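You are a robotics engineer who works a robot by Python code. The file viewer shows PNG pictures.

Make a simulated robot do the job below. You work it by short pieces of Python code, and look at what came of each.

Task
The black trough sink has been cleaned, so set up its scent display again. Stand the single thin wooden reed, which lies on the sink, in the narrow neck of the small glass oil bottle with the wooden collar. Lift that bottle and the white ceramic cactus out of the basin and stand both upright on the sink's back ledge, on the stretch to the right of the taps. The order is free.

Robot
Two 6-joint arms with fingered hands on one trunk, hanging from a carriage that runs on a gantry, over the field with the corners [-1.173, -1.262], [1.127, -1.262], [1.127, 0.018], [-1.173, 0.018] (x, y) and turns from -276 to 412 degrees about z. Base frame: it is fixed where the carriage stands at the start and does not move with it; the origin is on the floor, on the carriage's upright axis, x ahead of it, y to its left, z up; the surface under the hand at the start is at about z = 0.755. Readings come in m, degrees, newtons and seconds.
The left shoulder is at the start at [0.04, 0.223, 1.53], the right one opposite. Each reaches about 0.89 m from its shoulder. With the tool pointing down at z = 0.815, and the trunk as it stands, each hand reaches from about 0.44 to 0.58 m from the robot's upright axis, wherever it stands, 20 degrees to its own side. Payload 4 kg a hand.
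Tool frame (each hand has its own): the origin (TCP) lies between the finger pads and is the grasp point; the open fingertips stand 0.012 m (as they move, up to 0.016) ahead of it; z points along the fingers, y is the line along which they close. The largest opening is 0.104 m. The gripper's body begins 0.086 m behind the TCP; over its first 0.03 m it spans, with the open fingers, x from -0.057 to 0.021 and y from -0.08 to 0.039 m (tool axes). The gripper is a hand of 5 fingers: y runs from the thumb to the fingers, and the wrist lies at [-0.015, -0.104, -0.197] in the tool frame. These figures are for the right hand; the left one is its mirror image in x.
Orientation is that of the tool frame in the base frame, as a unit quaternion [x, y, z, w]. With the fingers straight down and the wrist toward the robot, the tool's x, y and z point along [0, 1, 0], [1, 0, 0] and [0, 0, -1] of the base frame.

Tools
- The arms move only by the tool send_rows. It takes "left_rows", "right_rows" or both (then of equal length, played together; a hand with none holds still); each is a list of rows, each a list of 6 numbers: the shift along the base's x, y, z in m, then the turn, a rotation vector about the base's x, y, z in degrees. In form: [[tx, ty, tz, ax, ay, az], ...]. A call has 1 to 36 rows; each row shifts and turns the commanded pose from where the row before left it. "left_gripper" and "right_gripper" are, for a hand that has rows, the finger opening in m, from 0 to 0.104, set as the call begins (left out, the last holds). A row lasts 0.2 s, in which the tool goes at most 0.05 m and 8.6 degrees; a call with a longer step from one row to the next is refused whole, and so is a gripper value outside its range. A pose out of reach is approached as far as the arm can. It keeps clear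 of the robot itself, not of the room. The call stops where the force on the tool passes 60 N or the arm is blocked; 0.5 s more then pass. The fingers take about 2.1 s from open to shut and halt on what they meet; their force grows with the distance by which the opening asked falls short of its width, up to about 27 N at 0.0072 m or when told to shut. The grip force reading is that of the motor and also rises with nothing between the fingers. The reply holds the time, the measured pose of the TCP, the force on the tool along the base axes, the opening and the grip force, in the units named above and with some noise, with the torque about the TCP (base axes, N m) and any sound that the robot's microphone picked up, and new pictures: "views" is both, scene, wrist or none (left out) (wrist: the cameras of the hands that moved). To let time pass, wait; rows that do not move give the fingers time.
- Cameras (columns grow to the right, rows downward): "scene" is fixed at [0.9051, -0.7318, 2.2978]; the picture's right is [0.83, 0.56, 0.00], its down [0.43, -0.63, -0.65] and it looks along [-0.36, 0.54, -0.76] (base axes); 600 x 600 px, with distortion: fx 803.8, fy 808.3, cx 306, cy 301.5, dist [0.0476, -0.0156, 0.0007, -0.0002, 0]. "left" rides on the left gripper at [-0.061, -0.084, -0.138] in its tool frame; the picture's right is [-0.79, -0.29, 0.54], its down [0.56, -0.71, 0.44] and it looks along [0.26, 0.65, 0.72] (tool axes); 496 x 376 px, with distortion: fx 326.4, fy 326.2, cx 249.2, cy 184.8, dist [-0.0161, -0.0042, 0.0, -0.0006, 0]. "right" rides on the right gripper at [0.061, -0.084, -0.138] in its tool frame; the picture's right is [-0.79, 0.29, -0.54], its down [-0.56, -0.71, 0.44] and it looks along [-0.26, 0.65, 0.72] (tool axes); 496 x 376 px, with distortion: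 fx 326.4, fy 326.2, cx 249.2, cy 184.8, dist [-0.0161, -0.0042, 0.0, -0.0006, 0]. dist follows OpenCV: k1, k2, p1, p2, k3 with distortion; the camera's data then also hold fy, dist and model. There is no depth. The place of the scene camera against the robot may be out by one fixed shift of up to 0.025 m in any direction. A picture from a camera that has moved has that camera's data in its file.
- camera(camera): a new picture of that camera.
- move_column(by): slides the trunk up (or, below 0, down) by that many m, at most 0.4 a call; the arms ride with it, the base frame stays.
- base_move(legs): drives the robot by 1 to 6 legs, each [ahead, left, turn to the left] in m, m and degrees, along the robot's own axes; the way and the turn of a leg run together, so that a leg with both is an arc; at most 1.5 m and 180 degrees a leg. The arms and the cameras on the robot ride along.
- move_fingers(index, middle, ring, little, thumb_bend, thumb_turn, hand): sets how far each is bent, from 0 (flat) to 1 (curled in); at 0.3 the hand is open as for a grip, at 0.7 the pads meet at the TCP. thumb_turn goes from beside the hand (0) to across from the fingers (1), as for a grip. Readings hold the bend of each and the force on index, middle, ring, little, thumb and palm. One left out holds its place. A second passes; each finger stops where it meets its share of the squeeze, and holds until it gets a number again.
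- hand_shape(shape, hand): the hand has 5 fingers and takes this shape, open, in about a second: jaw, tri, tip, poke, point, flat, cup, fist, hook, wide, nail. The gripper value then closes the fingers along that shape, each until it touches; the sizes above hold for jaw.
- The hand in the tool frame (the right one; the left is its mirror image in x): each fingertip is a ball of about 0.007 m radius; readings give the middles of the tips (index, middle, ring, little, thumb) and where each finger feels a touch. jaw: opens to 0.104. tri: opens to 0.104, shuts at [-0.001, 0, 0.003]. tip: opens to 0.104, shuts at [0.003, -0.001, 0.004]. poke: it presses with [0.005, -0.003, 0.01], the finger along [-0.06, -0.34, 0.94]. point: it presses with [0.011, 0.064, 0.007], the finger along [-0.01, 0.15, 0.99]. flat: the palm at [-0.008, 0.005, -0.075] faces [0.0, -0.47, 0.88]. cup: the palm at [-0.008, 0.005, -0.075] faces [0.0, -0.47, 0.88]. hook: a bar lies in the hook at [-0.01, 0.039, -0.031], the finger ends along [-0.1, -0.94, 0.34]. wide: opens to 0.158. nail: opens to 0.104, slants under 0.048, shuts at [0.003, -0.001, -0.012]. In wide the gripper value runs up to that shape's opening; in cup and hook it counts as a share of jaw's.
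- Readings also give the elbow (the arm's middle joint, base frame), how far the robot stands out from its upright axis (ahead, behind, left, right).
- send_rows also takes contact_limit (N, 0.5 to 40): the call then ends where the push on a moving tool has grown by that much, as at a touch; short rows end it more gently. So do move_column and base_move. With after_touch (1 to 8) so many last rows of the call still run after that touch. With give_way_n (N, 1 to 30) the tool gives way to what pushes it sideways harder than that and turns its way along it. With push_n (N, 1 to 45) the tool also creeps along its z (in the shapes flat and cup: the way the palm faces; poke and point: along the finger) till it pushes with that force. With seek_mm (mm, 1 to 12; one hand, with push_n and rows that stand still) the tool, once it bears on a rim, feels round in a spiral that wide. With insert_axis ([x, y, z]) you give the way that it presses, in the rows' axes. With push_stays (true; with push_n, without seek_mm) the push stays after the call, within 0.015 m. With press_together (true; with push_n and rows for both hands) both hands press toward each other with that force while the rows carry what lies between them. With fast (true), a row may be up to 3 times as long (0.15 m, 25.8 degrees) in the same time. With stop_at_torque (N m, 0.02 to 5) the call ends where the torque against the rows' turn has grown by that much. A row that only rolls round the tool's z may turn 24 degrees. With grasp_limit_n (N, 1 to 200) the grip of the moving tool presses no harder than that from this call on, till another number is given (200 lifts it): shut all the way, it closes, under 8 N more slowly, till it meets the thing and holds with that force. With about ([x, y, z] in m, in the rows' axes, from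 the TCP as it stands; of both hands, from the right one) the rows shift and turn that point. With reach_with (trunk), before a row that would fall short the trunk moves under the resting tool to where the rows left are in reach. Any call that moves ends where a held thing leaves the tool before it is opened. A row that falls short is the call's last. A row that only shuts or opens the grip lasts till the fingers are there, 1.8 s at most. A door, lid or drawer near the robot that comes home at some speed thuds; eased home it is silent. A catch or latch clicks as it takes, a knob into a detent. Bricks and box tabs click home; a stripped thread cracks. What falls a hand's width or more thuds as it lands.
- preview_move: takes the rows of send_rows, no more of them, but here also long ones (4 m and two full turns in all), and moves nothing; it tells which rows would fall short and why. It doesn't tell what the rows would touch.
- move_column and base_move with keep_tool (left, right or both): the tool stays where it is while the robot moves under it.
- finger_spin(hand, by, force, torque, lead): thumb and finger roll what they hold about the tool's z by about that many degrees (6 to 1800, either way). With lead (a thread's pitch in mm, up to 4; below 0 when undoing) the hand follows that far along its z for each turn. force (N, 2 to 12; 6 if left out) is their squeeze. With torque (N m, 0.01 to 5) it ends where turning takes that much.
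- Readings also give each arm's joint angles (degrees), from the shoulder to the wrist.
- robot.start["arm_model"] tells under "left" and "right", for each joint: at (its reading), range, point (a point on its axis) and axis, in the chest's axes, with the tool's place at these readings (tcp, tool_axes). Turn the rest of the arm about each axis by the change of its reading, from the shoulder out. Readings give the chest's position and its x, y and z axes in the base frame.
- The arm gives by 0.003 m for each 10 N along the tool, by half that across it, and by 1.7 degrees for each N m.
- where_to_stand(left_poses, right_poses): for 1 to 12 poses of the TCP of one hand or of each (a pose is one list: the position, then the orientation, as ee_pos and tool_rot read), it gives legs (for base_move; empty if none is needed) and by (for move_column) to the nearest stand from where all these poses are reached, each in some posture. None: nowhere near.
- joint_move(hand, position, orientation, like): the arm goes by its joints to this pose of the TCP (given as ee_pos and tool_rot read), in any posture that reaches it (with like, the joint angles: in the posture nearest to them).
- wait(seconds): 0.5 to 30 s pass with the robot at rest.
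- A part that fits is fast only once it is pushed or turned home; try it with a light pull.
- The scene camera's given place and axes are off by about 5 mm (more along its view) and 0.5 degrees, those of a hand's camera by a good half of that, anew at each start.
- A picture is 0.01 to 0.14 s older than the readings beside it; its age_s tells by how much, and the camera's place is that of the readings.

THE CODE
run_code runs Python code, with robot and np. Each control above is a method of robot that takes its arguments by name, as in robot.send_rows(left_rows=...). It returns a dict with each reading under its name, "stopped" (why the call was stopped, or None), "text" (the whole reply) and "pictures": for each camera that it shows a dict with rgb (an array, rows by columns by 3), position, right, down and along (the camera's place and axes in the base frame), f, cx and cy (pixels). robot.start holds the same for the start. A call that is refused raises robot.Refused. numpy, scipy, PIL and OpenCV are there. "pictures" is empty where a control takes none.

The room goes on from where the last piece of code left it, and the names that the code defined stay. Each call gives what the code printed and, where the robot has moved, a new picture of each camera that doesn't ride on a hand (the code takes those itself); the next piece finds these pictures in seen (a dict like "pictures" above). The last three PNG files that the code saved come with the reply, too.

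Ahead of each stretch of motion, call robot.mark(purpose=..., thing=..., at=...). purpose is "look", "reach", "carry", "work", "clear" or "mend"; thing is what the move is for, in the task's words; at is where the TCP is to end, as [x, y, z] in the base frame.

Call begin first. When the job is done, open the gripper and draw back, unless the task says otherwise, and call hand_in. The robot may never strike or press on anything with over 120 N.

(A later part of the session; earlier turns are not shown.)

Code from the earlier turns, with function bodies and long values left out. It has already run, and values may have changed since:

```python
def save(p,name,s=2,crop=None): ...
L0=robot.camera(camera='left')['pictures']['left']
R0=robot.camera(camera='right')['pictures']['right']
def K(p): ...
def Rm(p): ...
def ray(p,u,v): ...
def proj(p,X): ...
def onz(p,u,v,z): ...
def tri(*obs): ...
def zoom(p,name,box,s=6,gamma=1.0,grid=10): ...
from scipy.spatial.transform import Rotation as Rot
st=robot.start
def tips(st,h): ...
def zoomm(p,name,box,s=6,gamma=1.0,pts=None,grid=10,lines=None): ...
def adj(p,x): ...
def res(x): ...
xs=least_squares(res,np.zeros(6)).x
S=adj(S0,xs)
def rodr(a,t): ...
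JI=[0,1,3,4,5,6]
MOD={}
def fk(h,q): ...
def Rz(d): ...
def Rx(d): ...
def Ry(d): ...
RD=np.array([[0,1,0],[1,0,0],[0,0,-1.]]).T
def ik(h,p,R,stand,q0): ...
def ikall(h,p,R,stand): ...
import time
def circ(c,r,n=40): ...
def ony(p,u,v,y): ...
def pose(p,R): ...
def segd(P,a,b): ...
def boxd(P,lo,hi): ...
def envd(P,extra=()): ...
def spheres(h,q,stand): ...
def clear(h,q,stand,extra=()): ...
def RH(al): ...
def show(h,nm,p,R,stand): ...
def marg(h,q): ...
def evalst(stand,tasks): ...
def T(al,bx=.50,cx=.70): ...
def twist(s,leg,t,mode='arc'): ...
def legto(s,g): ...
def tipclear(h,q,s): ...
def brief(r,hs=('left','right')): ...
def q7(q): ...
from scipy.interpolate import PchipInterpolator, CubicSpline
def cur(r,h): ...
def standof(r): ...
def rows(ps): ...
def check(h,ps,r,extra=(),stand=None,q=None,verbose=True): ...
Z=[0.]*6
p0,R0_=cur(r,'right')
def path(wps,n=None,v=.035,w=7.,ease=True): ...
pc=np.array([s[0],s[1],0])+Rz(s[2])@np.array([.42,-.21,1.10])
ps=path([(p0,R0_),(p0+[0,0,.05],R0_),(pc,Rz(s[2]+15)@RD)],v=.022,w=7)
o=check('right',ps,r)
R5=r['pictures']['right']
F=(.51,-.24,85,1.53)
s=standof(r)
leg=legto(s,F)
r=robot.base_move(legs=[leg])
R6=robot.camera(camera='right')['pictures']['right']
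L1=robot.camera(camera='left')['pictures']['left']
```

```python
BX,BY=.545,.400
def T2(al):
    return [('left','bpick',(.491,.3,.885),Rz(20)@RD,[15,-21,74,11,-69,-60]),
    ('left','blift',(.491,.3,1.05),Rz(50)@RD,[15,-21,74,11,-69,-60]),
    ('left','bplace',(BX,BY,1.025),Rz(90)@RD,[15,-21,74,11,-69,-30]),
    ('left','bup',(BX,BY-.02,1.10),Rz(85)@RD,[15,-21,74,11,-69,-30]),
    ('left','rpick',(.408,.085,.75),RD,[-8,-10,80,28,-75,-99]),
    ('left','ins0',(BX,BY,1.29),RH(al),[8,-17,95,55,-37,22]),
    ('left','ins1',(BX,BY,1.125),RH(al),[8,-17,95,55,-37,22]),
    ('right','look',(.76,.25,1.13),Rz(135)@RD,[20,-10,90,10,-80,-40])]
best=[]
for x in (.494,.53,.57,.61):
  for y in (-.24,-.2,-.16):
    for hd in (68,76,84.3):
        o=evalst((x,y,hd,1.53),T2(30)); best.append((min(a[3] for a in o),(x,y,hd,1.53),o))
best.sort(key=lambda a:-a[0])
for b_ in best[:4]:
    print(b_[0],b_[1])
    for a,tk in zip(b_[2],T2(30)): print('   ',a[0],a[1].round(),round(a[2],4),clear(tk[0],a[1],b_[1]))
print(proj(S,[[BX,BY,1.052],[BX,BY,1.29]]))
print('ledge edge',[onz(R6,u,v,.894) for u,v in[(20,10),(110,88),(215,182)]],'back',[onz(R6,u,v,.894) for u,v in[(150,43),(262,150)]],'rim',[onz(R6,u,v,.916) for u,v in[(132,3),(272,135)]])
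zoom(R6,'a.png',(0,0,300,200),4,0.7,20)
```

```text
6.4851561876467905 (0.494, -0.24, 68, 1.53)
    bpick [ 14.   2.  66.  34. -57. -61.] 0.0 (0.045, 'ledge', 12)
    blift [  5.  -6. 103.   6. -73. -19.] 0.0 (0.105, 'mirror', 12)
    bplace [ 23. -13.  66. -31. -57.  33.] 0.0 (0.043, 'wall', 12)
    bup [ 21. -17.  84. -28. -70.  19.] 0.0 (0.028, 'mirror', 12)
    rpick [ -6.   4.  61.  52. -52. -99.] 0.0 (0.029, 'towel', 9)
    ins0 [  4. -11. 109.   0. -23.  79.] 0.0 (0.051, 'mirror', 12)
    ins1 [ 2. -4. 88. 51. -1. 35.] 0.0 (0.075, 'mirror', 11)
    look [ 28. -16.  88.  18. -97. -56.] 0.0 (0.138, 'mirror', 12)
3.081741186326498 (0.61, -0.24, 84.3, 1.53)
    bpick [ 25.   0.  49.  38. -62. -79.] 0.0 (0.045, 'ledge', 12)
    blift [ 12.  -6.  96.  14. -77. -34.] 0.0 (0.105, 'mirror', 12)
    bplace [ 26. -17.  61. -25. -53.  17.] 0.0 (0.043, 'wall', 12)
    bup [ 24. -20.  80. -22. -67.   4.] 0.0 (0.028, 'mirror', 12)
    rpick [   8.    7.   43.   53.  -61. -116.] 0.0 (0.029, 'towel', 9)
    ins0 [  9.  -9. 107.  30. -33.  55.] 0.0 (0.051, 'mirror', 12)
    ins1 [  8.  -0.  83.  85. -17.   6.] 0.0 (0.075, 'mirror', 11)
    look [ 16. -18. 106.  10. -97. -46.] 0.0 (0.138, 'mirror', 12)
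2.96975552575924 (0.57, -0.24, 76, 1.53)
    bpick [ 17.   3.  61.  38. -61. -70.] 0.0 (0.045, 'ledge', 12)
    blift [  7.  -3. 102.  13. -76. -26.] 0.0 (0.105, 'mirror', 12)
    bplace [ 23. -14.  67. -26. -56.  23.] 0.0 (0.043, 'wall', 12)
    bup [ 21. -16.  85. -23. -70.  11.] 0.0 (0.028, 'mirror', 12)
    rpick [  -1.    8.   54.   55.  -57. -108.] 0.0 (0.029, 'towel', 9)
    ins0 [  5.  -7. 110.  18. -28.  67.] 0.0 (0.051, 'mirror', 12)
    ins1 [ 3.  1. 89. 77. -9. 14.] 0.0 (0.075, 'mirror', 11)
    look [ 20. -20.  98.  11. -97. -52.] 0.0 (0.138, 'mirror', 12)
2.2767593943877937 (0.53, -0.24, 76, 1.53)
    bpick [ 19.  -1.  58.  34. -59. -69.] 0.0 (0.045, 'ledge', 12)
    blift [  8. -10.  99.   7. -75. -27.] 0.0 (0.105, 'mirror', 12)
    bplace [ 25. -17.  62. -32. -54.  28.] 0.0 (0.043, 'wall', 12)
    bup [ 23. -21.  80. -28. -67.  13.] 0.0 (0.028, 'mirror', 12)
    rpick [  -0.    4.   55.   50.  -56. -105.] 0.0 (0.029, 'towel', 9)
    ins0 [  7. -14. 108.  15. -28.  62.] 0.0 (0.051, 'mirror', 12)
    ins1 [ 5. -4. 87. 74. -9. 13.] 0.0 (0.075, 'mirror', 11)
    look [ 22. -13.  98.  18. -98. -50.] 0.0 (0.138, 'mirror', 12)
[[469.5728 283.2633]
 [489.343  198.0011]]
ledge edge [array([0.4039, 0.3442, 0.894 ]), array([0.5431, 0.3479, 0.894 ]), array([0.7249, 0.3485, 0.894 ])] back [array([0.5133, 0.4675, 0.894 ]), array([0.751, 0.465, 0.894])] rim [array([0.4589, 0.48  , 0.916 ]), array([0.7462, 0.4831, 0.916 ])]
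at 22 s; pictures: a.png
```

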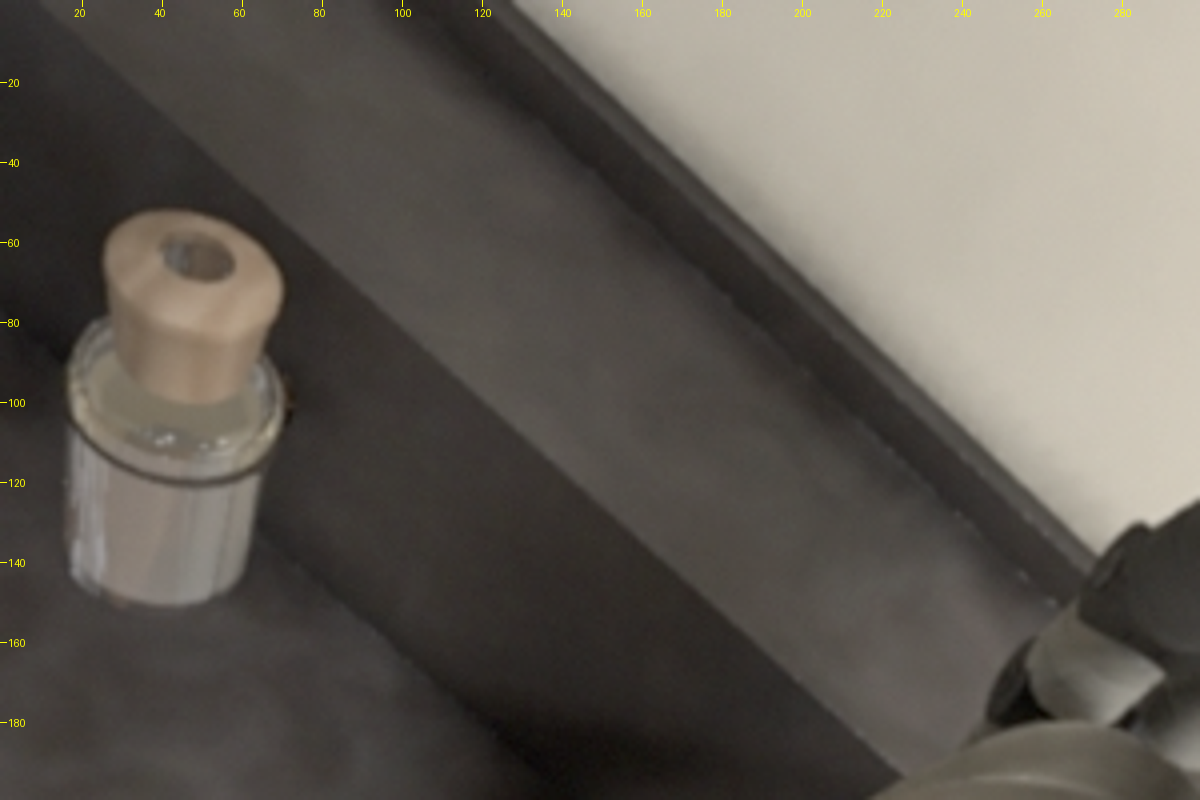

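```python
Rp=Rz(90)@RD@Ry(-2.0)
CX,CY=.70,.397
ps=path([cur(r,'right'),((.712,.33,1.097),Rz(2)@Rp),((CX,CY,1.078),Rp)],v=.025)
o=check('right',ps,r);assert max(a[1] for a in o)<.001
robot.mark(purpose='carry',thing='white ceramic cactus',at=[CX,CY,1.065])
r=robot.send_rows(right_rows=rows(ps));brief(r,['right'])
if r['stopped'] is None:
    r=robot.send_rows(right_rows=[[0,0,-.002,0,0,0]]*3+[[0,0,-.0013,0,0,0]]*12,contact_limit=3.5,views='wrist');brief(r,['right'])
    R7=r['pictures']['right']
    zoomm(R7,'a.png',(0,0,496,376),2,0.8,grid=20,lines=[circ([CX,CY,.90],.036)])
```

```text
right n 12 maxstep 0.024 1.2 err 0.0 marg [ 60.   7.  20. 149.  32. 152.] dq 7.0 clear (0.024, 'mirror', 12) end [ 31. -15.  66. -15. -61.  -0.]
t 23.4 stopped None base [0.4938, -0.2403, 84.3] chest [0.4947, -0.2406, 1.5301]
  right [0.741, 0.1729, 1.0984] [-0.075, 0.997, 0.001, 0.003] F [0.3, -0.2, -3.1] T [-0.02, 0.01, 0.02] open 0.0572 grip 20.1 ff [10.7, 7.1, 1.1, 0.0, 18.6, 0.0] q [-2.9, -11.7, 0.0, 121.0, -0.9, -82.3, -18.9]
  !! right hand out of reach, approached as far as the arm can: row 2 (row 2: the arm would meet the robot's body; short by 0.008 m and 0.0 degrees)
t 26.9 stopped None base [0.4938, -0.2403, 84.3] chest [0.4946, -0.2405, 1.5301]
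  right [0.7406, 0.174, 1.0786] [-0.075, 0.997, 0.002, 0.004] F [-0.1, -0.1, -3.5] T [-0.04, 0.01, -0.01] open 0.0568 grip 18.8 ff [10.9, 7.5, 1.3, 0.0, 19.3, 0.0] q [-4.1, -11.0, 0.0, 118.2, -0.2, -78.2, -18.8]
at 27 s; pictures: scene, a.png
```

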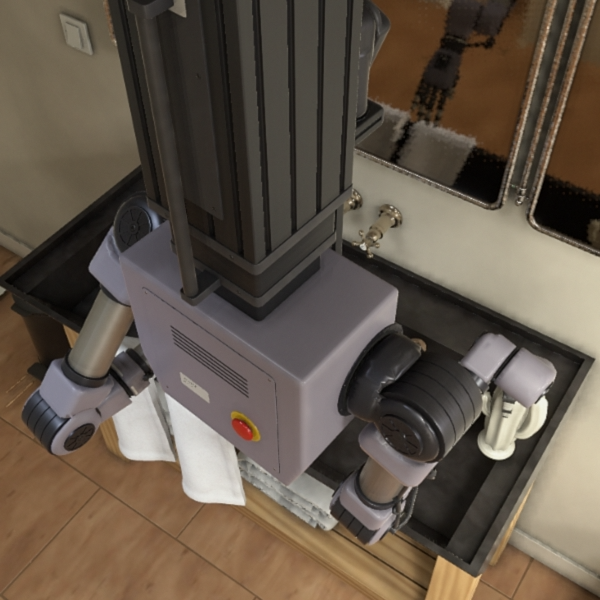

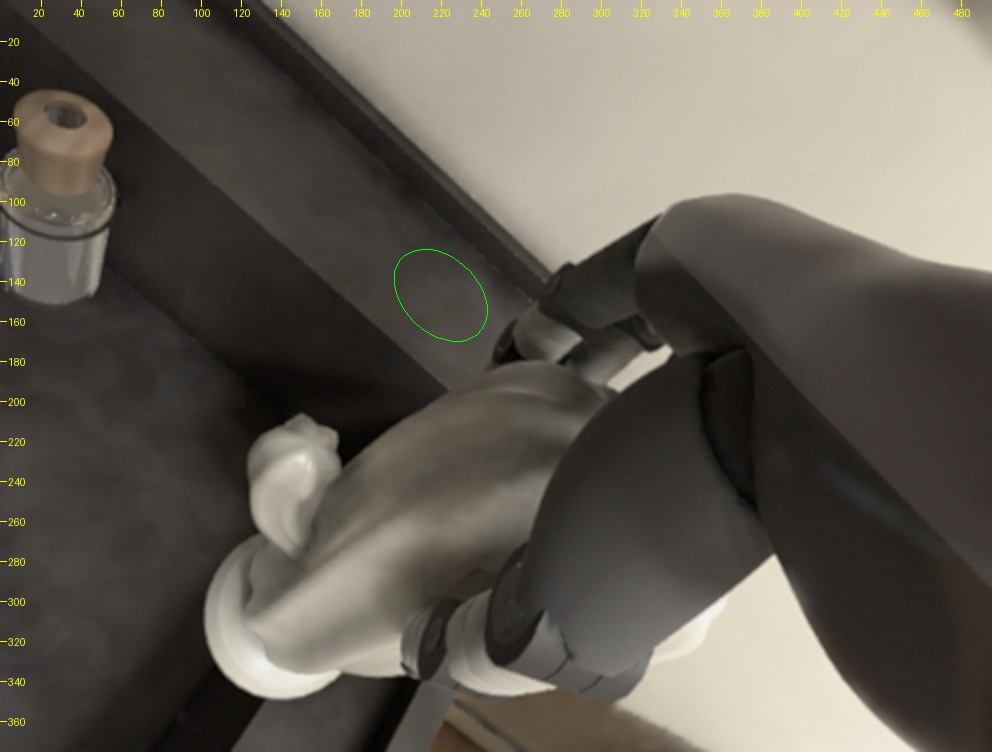

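```python
def pv_(**k):
    t=robot.preview_move(**k)['text'];return ' | '.join(l for l in t.split('\n') if 'fingertips' not in l)
for CX,yaw in((.70,90),(.715,90),(.70,100),(.715,100)):
    Rp=Rz(yaw)@RD@Ry(-2.0)
    ps=path([cur(r,'right'),((.745,.29,1.088),Rz(100)@RD@Ry(-2)),((CX,CY,1.078),Rp)],v=.025)
    o=check('right',ps,r);print([tuple(a[0][:2].round()) for a in o][::2]);print(CX,yaw,pv_(right_rows=rows(ps)+[[0,0,-.016,0,0,0],[0,0,.05,0,0,0],[0,0,.03,0,0,0]]))
```

```text
right n 12 maxstep 0.023 2.6 err 0.0 marg [ 62.   8.  26. 149.  36. 153.] dq 6.0 clear (0.024, 'mirror', 12) end [ 31. -15.  66. -15. -61.  -0.]
[(np.float64(-4.0), np.float64(-11.0)), (np.float64(-0.0), np.float64(-10.0)), (np.float64(7.0), np.float64(-9.0)), (np.float64(15.0), np.float64(-9.0)), (np.float64(21.0), np.float64(-10.0)), (np.float64(28.0), np.float64(-13.0)), (np.float64(31.0), np.float64(-15.0))]
0.7 90 every row is in reach
right n 12 maxstep 0.022 2.7 err 0.0 marg [ 62.  10.  26. 151.  36. 153.] dq 7.0 clear (0.024, 'mirror', 12) end [ 31. -13.  67. -13. -61.  -1.]
[(np.float64(-4.0), np.float64(-11.0)), (np.float64(-0.0), np.float64(-10.0)), (np.float64(7.0), np.float64(-10.0)), (np.float64(14.0), np.float64(-9.0)), (np.float64(21.0), np.float64(-10.0)), (np.float64(27.0), np.float64(-12.0)), (np.float64(31.0), np.float64(-13.0))]
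0.715 90 every row is in reach
right n 12 maxstep 0.023 0.5 err 0.0 marg [ 62.  10.  26. 159.  36. 153.] dq 6.0 clear (0.02, 'mirror', 12) end [ 32. -13.  67.  -5. -63. -12.]
[(np.float64(-4.0), np.float64(-11.0)), (np.float64(-0.0), np.float64(-10.0)), (np.float64(7.0), np.float64(-10.0)), (np.float64(15.0), np.float64(-9.0)), (np.float64(21.0), np.float64(-10.0)), (np.float64(28.0), np.float64(-12.0)), (np.float64(32.0), np.float64(-13.0))]
0.7 100 every row is in reach
right n 12 maxstep 0.022 0.5 err 0.0 marg [ 62.  12.  26. 161.  36. 153.] dq 6.0 clear (0.02, 'mirror', 12) end [ 32. -11.  68.  -3. -63. -13.]
[(np.float64(-4.0), np.float64(-11.0)), (np.float64(-0.0), np.float64(-10.0)), (np.float64(7.0), np.float64(-10.0)), (np.float64(14.0), np.float64(-9.0)), (np.float64(21.0), np.float64(-9.0)), (np.float64(28.0), np.float64(-10.0)), (np.float64(32.0), np.float64(-11.0))]
0.715 100 every row is in reach
at 27 s; pictures: scene
```

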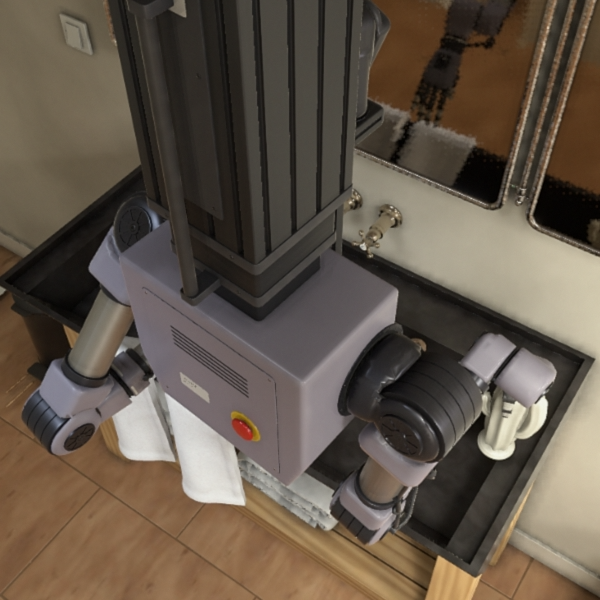

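```python
def go(**k):
    t=robot.preview_move(**{a:b for a,b in k.items() if a.endswith('_rows')})['text']
    assert 'every row is in reach' in t and 'short' not in t, t
    return robot.send_rows(**k)
CX,CY=.705,.397;Rp=Rz(91)@RD@Ry(-2.0)
ps=path([cur(r,'right'),((.742,.29,1.088),Rz(98)@RD@Ry(-2)),((CX,CY,1.078),Rp)],v=.025)
robot.mark(purpose='carry',thing='white ceramic cactus',at=[CX,CY,1.065])
r=go(right_rows=rows(ps));brief(r,['right'])
assert r['stopped'] is None and np.linalg.norm(cur(r,'right')[0]-ps[-1][0])<.004
r=go(right_rows=[[0,0,-.002,0,0,0]]*3+[[0,0,-.0013,0,0,0]]*12,contact_limit=3.5,views='wrist');brief(r,['right'])
R7=r['pictures']['right']
zoomm(R7,'a.png',(0,0,496,376),2,0.8,grid=20,lines=[circ([CX,CY,.90],.036)])
```

```text
t 29.8 stopped None base [0.4938, -0.2403, 84.3] chest [0.4946, -0.2406, 1.5301]
  right [0.7062, 0.3951, 1.0771] [-0.007, 1.0, -0.001, 0.018] F [-0.4, 0.2, -4.4] T [0.03, 0.02, 0.01] open 0.0569 grip 19.1 ff [10.5, 6.9, 1.3, 0.0, 18.1, 0.0] q [31.3, -13.9, 0.0, 65.9, -13.2, -60.9, -1.3]
t 32.0 stopped stopped in row 9 (right hand): the force on the tool changed by as much as was asked; the commanded pose now lies on the row's line, as far along as the tool got base [0.4938, -0.2403, 84.3] chest [0.4946, -0.2406, 1.5301]
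  right [0.705, 0.3963, 1.0668] [-0.007, 1.0, -0.001, 0.018] F [0.8, 0.1, -2.6] T [0.0, 0.02, -0.02] open 0.0572 grip 19.4 ff [10.6, 6.9, 1.1, 0.1, 18.3, 0.0] q [31.2, -13.7, 0.0, 64.6, -13.2, -59.4, -1.0]
at 32 s; pictures: scene, a.png
```

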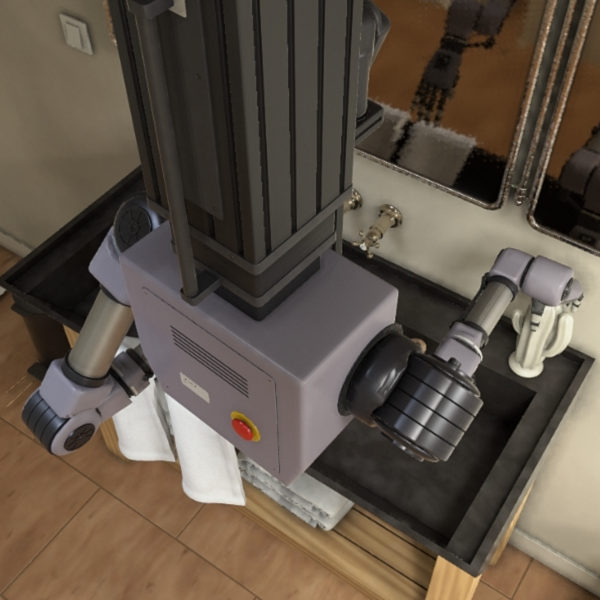

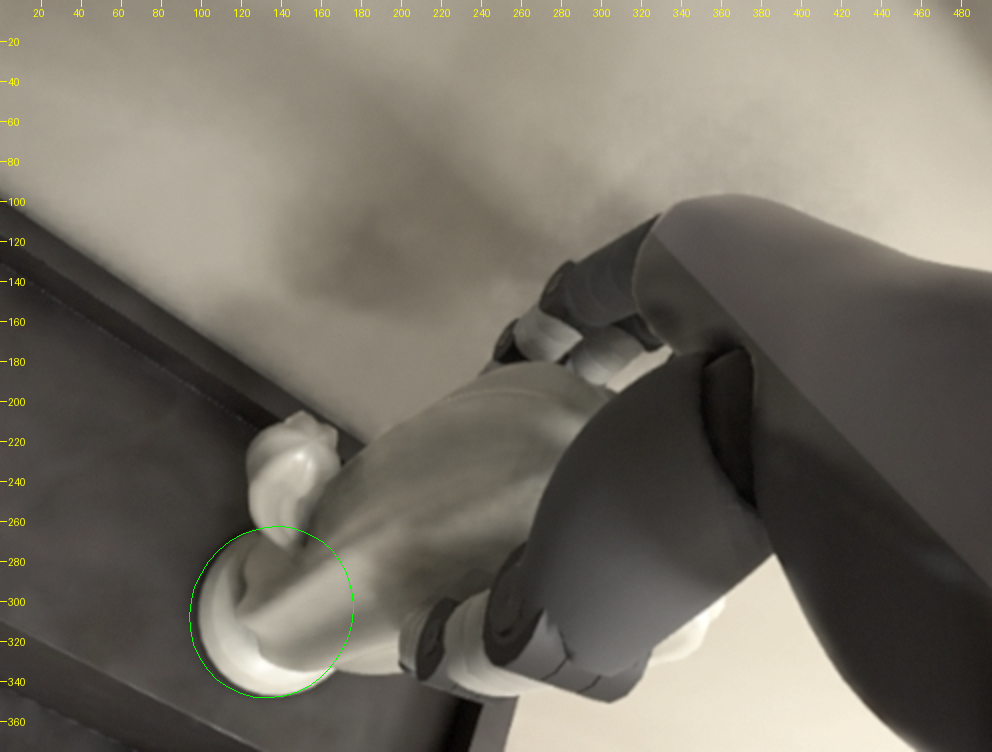

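```python
s=standof(r)
def wfk(h,q,s):
    p,R,_=fk(h,q);B=Rz(s[2]);return B@p+[s[0],s[1],s[3]],B@R
q0=np.array(r['right_joint angles'])[JI]
for j1 in(-10,0,10,15,20,25,30):
    qa=np.array([31,-4,80,-10,-65,0.]);qb=np.array([j1,-4,90,-10,-70,0.])
    qs=[qa,(qa+qb)/2,qb]+[np.array([j1,j2,90,-10,-70,0.]) for j2 in range(-8,-23,-1)]
    ps=[cur(r,'right')]+[wfk('right',q,s) for q in qs]
    print(j1,pv_(right_rows=rows(ps))[:170])
```

```text
-10 right hand would fall short: row 8, 9, 10, 11, 12, 13, 14, 15, 16, 17, 18 (row 8: the arm would meet the robot's body; short by 0.005 m and 0.0 degrees; no clear posture 
0 right hand would fall short: row 8, 9, 10, 11, 12, 13, 14, 15, 16, 17, 18 (row 8: the arm would meet the robot's body; short by 0.004 m and 0.0 degrees; no clear posture 
10 right hand would fall short: row 8, 9, 10, 11, 12, 13, 14, 15, 16, 17, 18 (row 8: the arm would meet the robot's body; short by 0.007 m and 1.0 degrees; no clear posture 
15 right hand would fall short: row 8, 9, 10, 11, 12, 13, 14, 15, 16, 17, 18 (row 8: the arm would meet the robot's body; short by 0.009 m and 1.0 degrees; no clear posture 
20 right hand would fall short: row 9, 10, 11, 12, 13, 14, 15, 16, 17, 18 (row 9: the arm would meet the robot's body; short by 0.01 m and 1.0 degrees; the last pose is in r
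25 right hand would fall short: row 11, 12, 13, 14, 15, 16, 17, 18 (row 11: the arm would meet the robot's body; short by 0.01 m and 1.0 degrees; the last pose is in reach w
30 right hand would fall short: row 13, 14, 15, 16, 17, 18 (row 13: the arm would meet the robot's body; short by 0.011 m and 1.0 degrees; the last pose is in reach with the
at 32 s; pictures: scene
```

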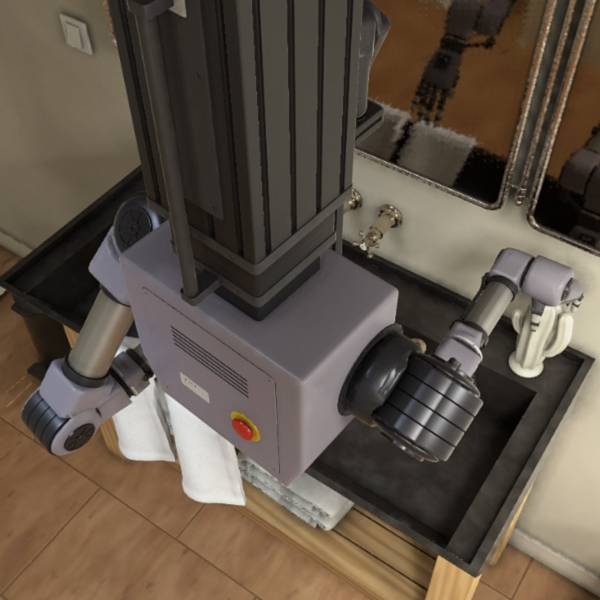

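```python
def marg(h,q):
    m=MOD[h]['rng'].copy();m[1,0]=np.interp(q[0],[15,20,25,30,45],[-11,-12,-14,-16,-23]);return np.minimum(q-m[:,0],m[:,1]-q)
def T3(al,BX,yawp):
    return [('left','bpick',(.491,.3,.885),Rz(20)@RD,[15,-2,74,11,-69,-60]),
    ('left','blift',(.50,.31,1.05),Rz(55)@RD,[15,-2,74,11,-69,-60]),
    ('left','bplace',(BX,BY,1.025),Rz(yawp)@RD,[15,-2,74,11,-69,-30]),
    ('left','bup',(BX,BY-.005,1.085),Rz(yawp)@RD,[15,-2,74,11,-69,-30]),
    ('left','rpick',(.408,.085,.75),RD,[-8,-1,80,28,-75,-99]),
    ('left','ins0',(BX,BY,1.29),RH(al),[8,-7,95,55,-37,22]),
    ('left','ins1',(BX,BY,1.125),RH(al),[8,-7,95,55,-37,22]),
    ('right','look',(.80,.29,1.15),Rz(145)@RD,[20,-10,90,10,-80,-40])]
best=[];t0=time.time()
for x in (.55,.59,.63,.67):
  for y in (-.28,-.24,-.2):
    for hd in (70,77,84.3):
      for BX in (.51,.535):
        o=evalst((x,y,hd,1.53),T3(30,BX,90)); best.append((min(a[3] for a in o),(x,y,hd,1.53),o,BX))
best.sort(key=lambda a:-a[0])
for b_ in best[:5]:
    print(b_[0],b_[1],b_[3])
    for a,tk in zip(b_[2],T3(30,b_[3],90)): print('   ',a[0],a[1].round(),round(a[2],4),round(a[3]),clear(tk[0],a[1],b_[1]))
print(time.time()-t0)
```

```text
7.692556807906704 (0.55, -0.28, 70, 1.53) 0.51
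    bpick [ 21.   7.  54.  43. -58. -69.] 0.0 20 (0.045, 'ledge', 12)
    blift [ 11.   1.  96.  10. -71. -15.] 0.0 12 (0.097, 'mirror', 12)
    bplace [ 25.  -4.  66. -19. -57.  26.] 0.0 10 (0.043, 'wall', 12)
    bup [ 25.  -5.  78. -18. -68.  22.] 0.0 9 (0.022, 'mirror', 12)
    rpick [   2.   10.   51.   59.  -55. -106.] 0.0 21 (0.029, 'towel', 9)
    ins0 [  6.   6. 106.  10. -22.  87.] 0.0 17 (0.051, 'mirror', 12)
    ins1 [ 5. 12. 86. 90. -4. 12.] 0.0 23 (0.073, 'tapR', 10)
    look [ 44. -15.  64.  23. -92. -62.] 0.0 8 (0.096, 'mirror', 12)
6.929295020459638 (0.59, -0.28, 77, 1.53) 0.51
    bpick [ 28.   5.  43.  43. -58. -77.] 0.0 20 (0.045, 'ledge', 12)
    blift [ 14.  -2.  92.  12. -72. -22.] 0.0 9 (0.097, 'mirror', 12)
    bplace [ 28.  -7.  61. -18. -54.  20.] 0.0 8 (0.043, 'wall', 12)
    bup [ 28.  -8.  73. -17. -65.  17.] 0.0 7 (0.022, 'mirror', 12)
    rpick [   9.   10.   40.   58.  -58. -114.] 0.0 19 (0.029, 'towel', 9)
    ins0 [ 10.   4. 104.  26. -25.  71.] 0.0 15 (0.051, 'mirror', 12)
    ins1 [  9.  11.  81. 100. -12.   1.] 0.0 22 (0.073, 'tapR', 10)
    look [ 37. -12.  77.  22. -95. -56.] 0.0 7 (0.096, 'mirror', 12)
6.874860954338988 (0.55, -0.28, 70, 1.53) 0.535
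    bpick [ 21.   7.  54.  43. -58. -69.] 0.0 20 (0.045, 'ledge', 12)
    blift [ 11.   1.  96.  10. -71. -15.] 0.0 12 (0.097, 'mirror', 12)
    bplace [ 26.  -6.  63. -22. -56.  28.] 0.0 8 (0.043, 'wall', 12)
    bup [ 26.  -8.  75. -21. -67.  24.] 0.0 7 (0.022, 'mirror', 12)
    rpick [   2.   10.   51.   59.  -55. -106.] 0.0 21 (0.029, 'towel', 9)
    ins0 [  8.   2. 105.   8. -22.  84.] 0.0 13 (0.051, 'mirror', 12)
    ins1 [ 6.  7. 85. 80. -4. 17.] 0.0 18 (0.075, 'mirror', 11)
    look [ 44. -15.  64.  23. -92. -62.] 0.0 8 (0.096, 'mirror', 12)
4.896192569414419 (0.59, -0.28, 77, 1.53) 0.535
    bpick [ 28.   5.  43.  43. -58. -77.] 0.0 20 (0.045, 'ledge', 12)
    blift [ 14.  -2.  92.  12. -72. -22.] 0.0 9 (0.097, 'mirror', 12)
    bplace [ 29.  -9.  58. -21. -53.  23.] 0.0 6 (0.043, 'wall', 12)
    bup [ 29. -11.  70. -20. -64.  18.] 0.0 5 (0.022, 'mirror', 11)
    rpick [   9.   10.   40.   58.  -58. -114.] 0.0 19 (0.029, 'towel', 9)
    ins0 [ 11.  -0. 103.  23. -26.  69.] 0.0 11 (0.051, 'mirror', 12)
    ins1 [ 10.   7.  80.  94. -11.   3.] 0.0 18 (0.075, 'mirror', 11)
    look [ 37. -12.  77.  22. -95. -56.] 0.0 7 (0.096, 'mirror', 12)
3.7309600239025142 (0.55, -0.24, 70, 1.53) 0.51
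    bpick [ 12.   6.  67.  40. -60. -65.] 0.0 17 (0.045, 'ledge', 12)
    blift [  4.  -2. 104.   8. -72. -15.] 0.0 9 (0.097, 'mirror', 12)
    bplace [ 18.  -6.  76. -21. -60.  25.] 0.0 5 (0.043, 'wall', 12)
    bup [ 19.  -7.  87. -20. -71.  21.] 0.0 4 (0.022, 'mirror', 12)
    rpick [  -6.    9.   60.   58.  -54. -104.] 0.0 20 (0.029, 'towel', 9)
    ins0 [ -0.   4. 113.   8. -23.  87.] 0.0 15 (0.051, 'mirror', 12)
    ins1 [-2.  8. 93. 71. -3. 27.] 0.0 19 (0.073, 'tapR', 10)
    look [ 36. -15.  78.  22. -99. -61.] 0.0 4 (0.096, 'mirror', 12)
11.568350791931152
at 32 s; pictures: none, as the robot has not moved
```

```python
G=(.57,-.28,74,1.53);BX,BY=.52,.398
def mapst(p,R,a,b):
    B=Rz(b[2]-a[2]);return B@(np.array(p)-[a[0],a[1],0])+[b[0],b[1],0],B@R
def camat(h,p,R):
    base=R0 if h=='right' else L0;p0,Q0=cur(st,h);T_=R@Q0.T;c=dict(base)
    c['position']=np.array(p)+T_@(base['position']-p0)
    for k in('right','down','along'): c[k]=T_@base[k]
    return c
s=standof(r)
pl,Rl=np.array([.79,.30,1.17]),Rz(135)@RD
c=camat('right',pl,Rl);print(c['position'],proj(c,[[BX,BY,1.052],[BX,BY,.9],[BX,BY,1.15],[BX,BY,1.29]]))
pn,Rn=mapst(pl,Rl,G,s);print(pn)
p0,R0_=cur(r,'right')
ps=path([(p0,R0_),(p0+[0,-.002,.062],R0_),(pn,Rn)],v=.025)
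o=check('right',ps,r);print([a[0][:2].round().tolist() for a in o]);print(pv_(right_rows=rows(ps)))
for a,tk in zip(evalst(G,T3(22,BX,90)),T3(22,BX,90)): print('   ',a[0],a[1].round(),round(a[2],4),round(a[3]),clear(tk[0],a[1],G))
```

```text
[0.8071 0.1954 1.3079] [[ 177.2372   47.1134]
 [ 138.9421  119.8723]
 [ 215.6062  -25.1396]
 [ 310.0329 -198.4865]]
[0.6073 0.3694 1.17  ]
right n 13 maxstep 0.024 6.6 err 0.0 marg [ 97.   2.  63. 148.  23. 123.] dq 7.0 clear (0.014, 'mirror', 12) end [ 39. -16.  75.  16. -92. -49.]
[[31.0, -14.0], [31.0, -14.0], [31.0, -14.0], [32.0, -15.0], [32.0, -15.0], [33.0, -16.0], [33.0, -16.0], [34.0, -16.0], [35.0, -16.0], [35.0, -16.0], [36.0, -16.0], [38.0, -16.0], [39.0, -16.0], [39.0, -16.0]]
every row is in reach
    bpick [ 25.   6.  49.  42. -58. -74.] 0.0 20 (0.045, 'ledge', 12)
    blift [ 13.  -1.  94.  11. -71. -19.] 0.0 10 (0.097, 'mirror', 12)
    bplace [ 27.  -7.  62. -20. -55.  24.] 0.0 8 (0.045, 'wall', 12)
    bup [ 27.  -8.  74. -19. -66.  20.] 0.0 6 (0.024, 'mirror', 12)
    rpick [   6.   10.   46.   58.  -57. -110.] 0.0 21 (0.029, 'towel', 9)
    ins0 [ 10.  10. 105.  38. -27.  65.] 0.0 19 (0.043, 'mirror', 12)
    ins1 [ 10.  14.  79. 107. -18.  -3.] 0.0 25 (0.068, 'tapR', 10)
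    look [ 40. -13.  72.  23. -94. -59.] 0.0 8 (0.096, 'mirror', 12)
at 32 s; pictures: scene
```

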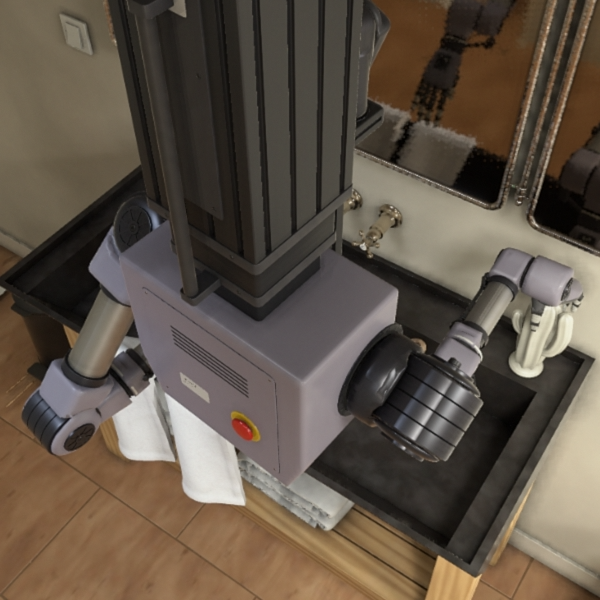

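```python
def handpts(h,p,R,tp=None):
    sg=1 if h=='right' else -1
    T_=np.array(st[h+'_fingertips']) if tp is None else np.array(tp)
    L=np.r_[T_,[[sg*x,y,z] for x,y,z in[(.014,.062,-.035),(-.05,.058,-.045),(.014,.035,-.085),(-.05,.03,-.09),(0,-.06,-.04)]]]
    return p+L@R.T
pl,Rl=np.array([.775,.27,1.16]),Rz(135)@Ry(-16)@RD
c=camat('right',pl,Rl);print(Rl[:,2],c['position'],proj(c,[[BX,BY,1.052],[BX,BY,.9],[BX,BY,1.15],[BX,BY,1.29],[.408,.3,.755],[.491,.3,.91]]))
pn,Rn=mapst(pl,Rl,G,s);print(pn)
ps=path([(p0,R0_),(p0+[0,-.003,.066],R0_),(p0+[-.02,-.035,.085],Rz(100)@Ry(-4)@RD),(pn,Rn)],v=.025)
o=check('right',ps,r);print([a[0][:2].round().tolist() for a in o]);print(pv_(right_rows=rows(ps)))
cac=[('cactus',(CX,CY,.9),(CX,CY,1.085),.035),('carm',(CX+.046,CY,1.0),(CX+.046,CY,1.085),.014)]
def hc(h,p,R,extra=(),tp=None):
    D=envd(handpts(h,p,R,tp),extra);k=min(D,key=lambda n:D[n].min());return round(float(D[k].min())-.01,3),k
print([hc('right',p,R,cac) for p,R in ps])
leg=legto(s,G);print(leg,[hc('right',*mapst(pn,Rn,s,twist(s,leg,t)),cac) for t in np.linspace(0,1,6)])
```

```text
[-0.1949  0.1949 -0.9613] [0.8166 0.1408 1.2688] [[169.9758 107.2403]
 [122.7207 179.6546]
 [210.8995  44.8873]
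 [292.0223 -77.4792]
 [ 13.114  180.2627]
 [ 50.3239 157.0644]]
[0.5979 0.3372 1.16  ]
right n 14 maxstep 0.023 6.4 err 0.0 marg [ 89.  -3.  48. 132.  28. 121.] dq 8.0 clear (0.014, 'mirror', 12) end [ 26. -13.  91.  32. -87. -51.]
[[31.0, -14.0], [31.0, -14.0], [31.0, -14.0], [32.0, -15.0], [32.0, -15.0], [28.0, -16.0], [26.0, -17.0], [24.0, -16.0], [23.0, -16.0], [23.0, -15.0], [23.0, -15.0], [24.0, -14.0], [25.0, -13.0], [26.0, -13.0], [26.0, -13.0]]
right hand would fall short: row 5, 6, 7, 8, 9, 10, 11, 12, 13 (row 5: the arm would meet the robot's body; short by 0.011 m and 2.0 degrees; another posture of the arm reaches the last pose; with reach_with the robot looks for a place from which the rows are in reach)
[(0.01, 'wall'), (0.01, 'wall'), (0.009, 'mirror'), (0.005, 'mirror'), (-0.004, 'mirror'), (0.001, 'mirror'), (0.012, 'mirror'), (0.016, 'mirror'), (0.018, 'mirror'), (0.02, 'mirror'), (0.021, 'mirror'), (0.022, 'mirror'), (0.024, 'mirror'), (0.025, 'mirror'), (0.025, 'mirror')]
[-0.02453649604040795, -0.08157823419189136, -10.301378757391703] [(0.025, 'mirror'), (0.036, 'mirror'), (0.048, 'mirror'), (0.055, 'cactus'), (0.06, 'cactus'), (0.078, 'cactus')]
at 32 s; pictures: scene
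```

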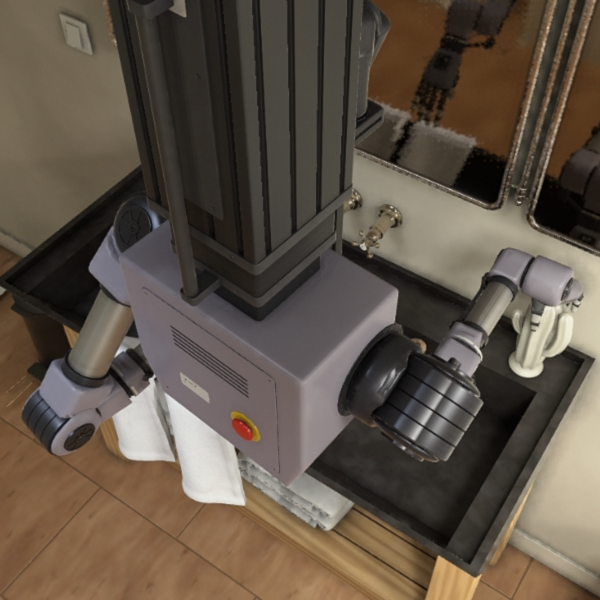

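```python
pl,Rl=np.array([.80,.245,1.145]),Rz(138)@Ry(-12)@RD
c=camat('right',pl,Rl);print(Rl[:,2],c['position'],proj(c,[[BX,BY,1.052],[BX,BY,.9],[BX,BY,1.15],[BX,BY,1.29],[.408,.3,.755],[.491,.3,.91]]))
pn,Rn=mapst(pl,Rl,G,s);print(pn)
Rr=Rz(91)@RD
ps=path([(p0,R0_),(p0+[0,-.002,.03],R0_),(p0+[0,-.011,.056],Rr),(p0+[-.003,-.035,.073],Rz(104)@RD),(p0+[-.03,-.06,.078],Rz(128)@Ry(-3)@RD),(pn,Rn)],v=.02)
o=check('right',ps,r);print([a[0][:2].round().tolist() for a in o]);print(pv_(right_rows=rows(ps)))
print([hc('right',p,R,cac) for p,R in ps])
leg=legto(s,G);print(leg,[hc('right',*mapst(pn,Rn,s,twist(s,leg,t)),cac) for t in np.linspace(0,1,6)])
```

```text
[-0.1545  0.1391 -0.9781] [0.8425 0.1235 1.262 ] [[203.6574  82.858 ]
 [155.8564 152.4402]
 [245.5468  22.1815]
 [329.8533 -98.7512]
 [ 55.7752 150.112 ]
 [ 92.0428 126.693 ]]
[0.627  0.3171 1.145 ]
right n 14 maxstep 0.019 6.6 err 0.0 marg [ 91.   2.  51. 130.  24. 119.] dq 7.0 clear (0.017, 'mirror', 12) end [ 25.  -9.  93.  34. -91. -53.]
[[31.0, -14.0], [31.0, -14.0], [31.0, -14.0], [31.0, -15.0], [30.0, -14.0], [29.0, -14.0], [28.0, -13.0], [28.0, -12.0], [28.0, -11.0], [27.0, -11.0], [27.0, -10.0], [26.0, -10.0], [26.0, -10.0], [25.0, -9.0], [25.0, -9.0]]
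every row is in reach
[(0.01, 'wall'), (0.01, 'wall'), (0.011, 'wall'), (0.008, 'mirror'), (0.011, 'mirror'), (0.004, 'mirror'), (0.006, 'mirror'), (0.01, 'mirror'), (0.014, 'mirror'), (0.02, 'mirror'), (0.026, 'mirror'), (0.033, 'mirror'), (0.041, 'mirror'), (0.045, 'mirror'), (0.047, 'mirror')]
[-0.02453649604040795, -0.08157823419189136, -10.301378757391703] [(0.047, 'mirror'), (0.058, 'mirror'), (0.048, 'cactus'), (0.049, 'cactus'), (0.066, 'cactus'), (0.092, 'cactus')]
at 32 s; pictures: scene
```

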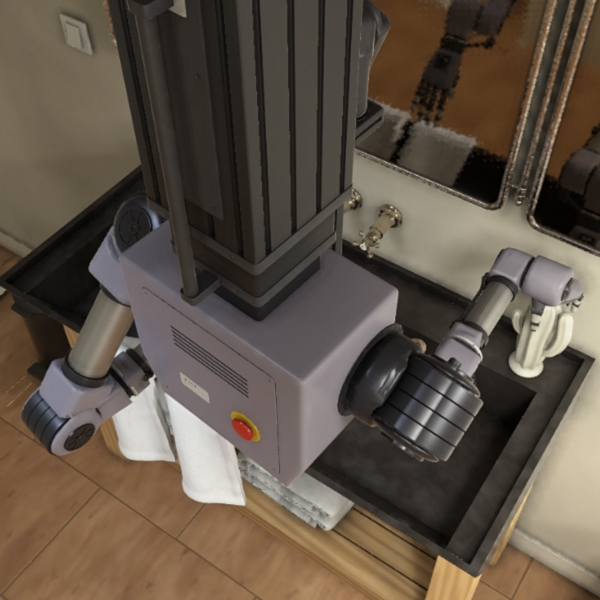

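```python
robot.mark(purpose='clear',thing='white ceramic cactus',at=[float(v) for v in pn])
r=go(right_rows=[[0,0,-.0007,0,0,0],Z,Z],right_gripper=.088,views='wrist');brief(r,['right']);print(r['right_fingertips'])
R8=r['pictures']['right']
assert r['right_opening']>.08 and max(r['right_finger forces'])<1
r=go(right_rows=rows(ps),views='wrist');brief(r,['right'])
R9=r['pictures']['right']
zoomm(R8,'a.png',(0,0,496,376),2,0.8,grid=20,lines=[circ([CX,CY,.90],.036)])
zoomm(R9,'b.png',(0,0,496,376),2,0.8,grid=20)
```

```text
t 33.7 stopped None base [0.4938, -0.2403, 84.3] chest [0.4947, -0.2404, 1.5301]
  right [0.7051, 0.3964, 1.0668] [-0.006, 1.0, 0.001, 0.018] F [0.4, 0.2, -1.1] T [0.02, 0.02, 0.02] open 0.0884 grip 0.1 ff [0.1, 0.1, 0.0, 0.1, 0.1, 0.0] q [31.1, -13.8, 0.0, 64.6, -13.3, -59.3, -1.0]
[[0.0105, 0.051, 0.0041], [-0.0108, 0.0514, 0.0042], [-0.0301, 0.0511, 0.0009], [-0.0544, 0.0486, -0.0148], [0.0003, -0.052, 0.0033]]
t 36.9 stopped None base [0.4938, -0.2403, 84.3] chest [0.4947, -0.2404, 1.5301]
  right [0.6279, 0.3164, 1.1458] [-0.486, 0.868, 0.089, -0.051] F [0.1, 0.3, 0.3] T [0.02, 0.0, 0.0] open 0.0884 grip 0.0 ff [0.1, 0.0, 0.0, 0.0, 0.0, 0.0] q [25.7, -9.3, 0.0, 92.3, 33.4, -91.5, -52.9]
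at 37 s; pictures: scene, a.png, b.png
```

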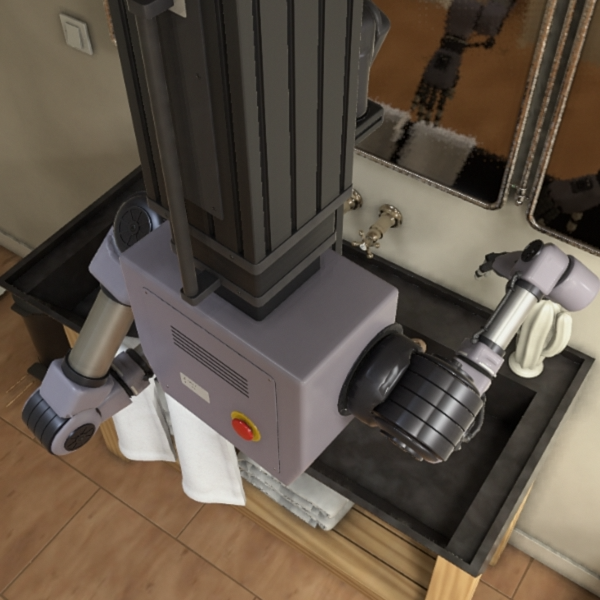

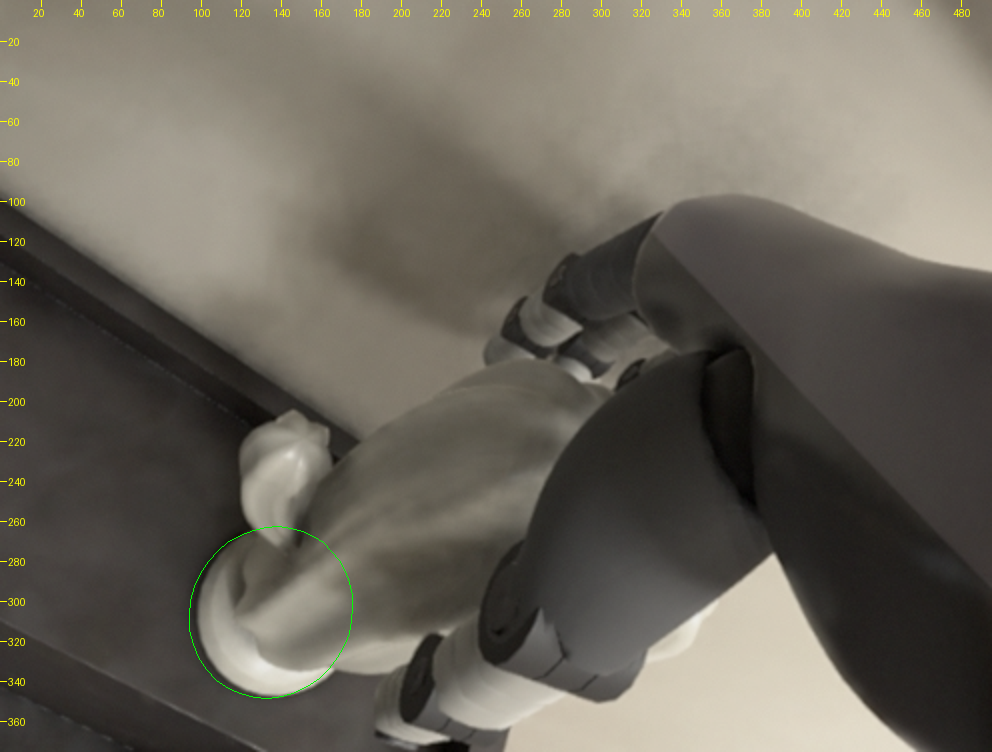

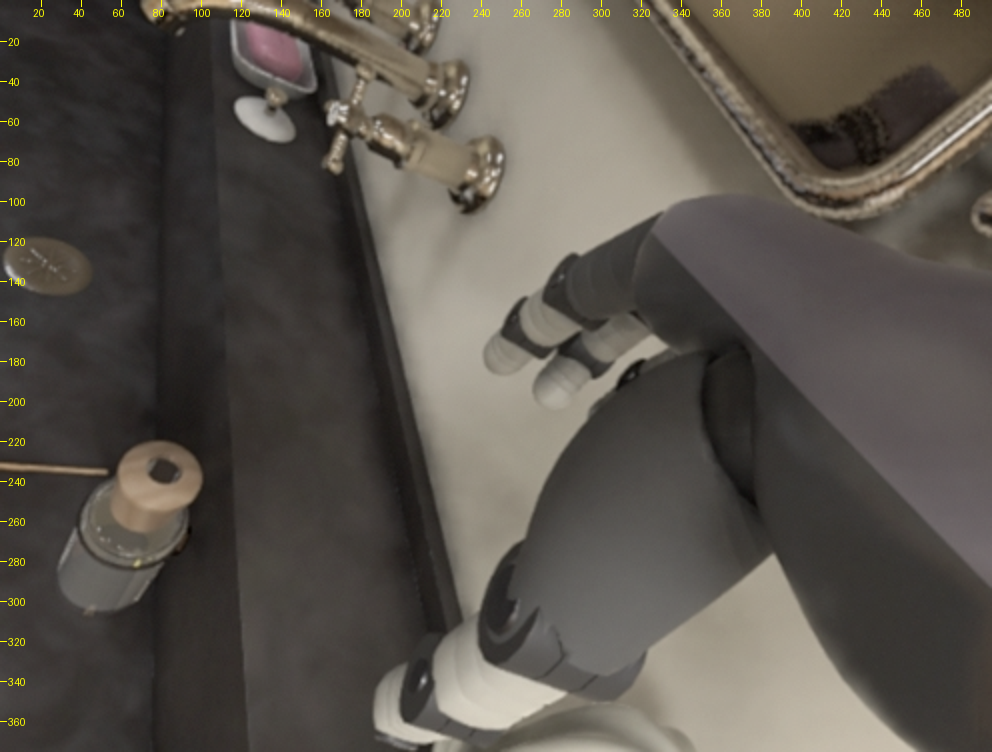

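```python
s=standof(r);leg=legto(s,G)
print([hc('right',*mapst(*cur(r,'right'),s,twist(s,leg,t)),cac) for t in np.linspace(0,1,8)])
robot.mark(purpose='reach',thing='small glass oil bottle',at=[.491,.300,.885])
r=robot.base_move(legs=[leg]);brief(r);st4=r
S4=adj(r['pictures']['scene'],xs)
R10=robot.camera(camera='right')['pictures']['right'];L2=robot.camera(camera='left')['pictures']['left']
zoomm(R10,'a.png',(0,0,496,376),2,0.8,grid=20,pts=[[.491,.3,.91],[.408,.3,.755],[BX,BY,1.052]])
zoomm(L2,'b.png',(0,0,496,376),2,0.8,grid=20,pts=[[.491,.3,.91],[.408,.3,.755]])
```

```text
[(0.047, 'mirror'), (0.055, 'mirror'), (0.055, 'cactus'), (0.048, 'cactus'), (0.049, 'cactus'), (0.058, 'cactus'), (0.074, 'cactus'), (0.093, 'cactus')]
t 38.3 stopped None base [0.5705, -0.2849, 74.1] chest [0.5718, -0.2819, 1.5306]
  left [0.3666, 0.0387, 1.0952] [0.139, 0.99, 0.0, 0.0] F [-0.4, 0.4, -0.3] T [0.02, 0.0, 0.0] open 0.1036 grip 0.1 ff [0.1, 0.0, 0.1, 0.0, 0.1, 0.0] q [-42.4, 8.5, 0.0, 143.8, 1.7, -64.3, 7.6]
  right [0.8018, 0.245, 1.1464] [-0.405, 0.908, 0.094, -0.044] F [0.9, 0.0, 0.3] T [-0.02, 0.0, -0.02] open 0.0884 grip 0.1 ff [0.0, 0.1, 0.0, 0.0, 0.0, 0.1] q [25.6, -9.3, 0.0, 92.4, 33.6, -91.4, -52.8]
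at 38 s; pictures: scene, a.png, b.png
```

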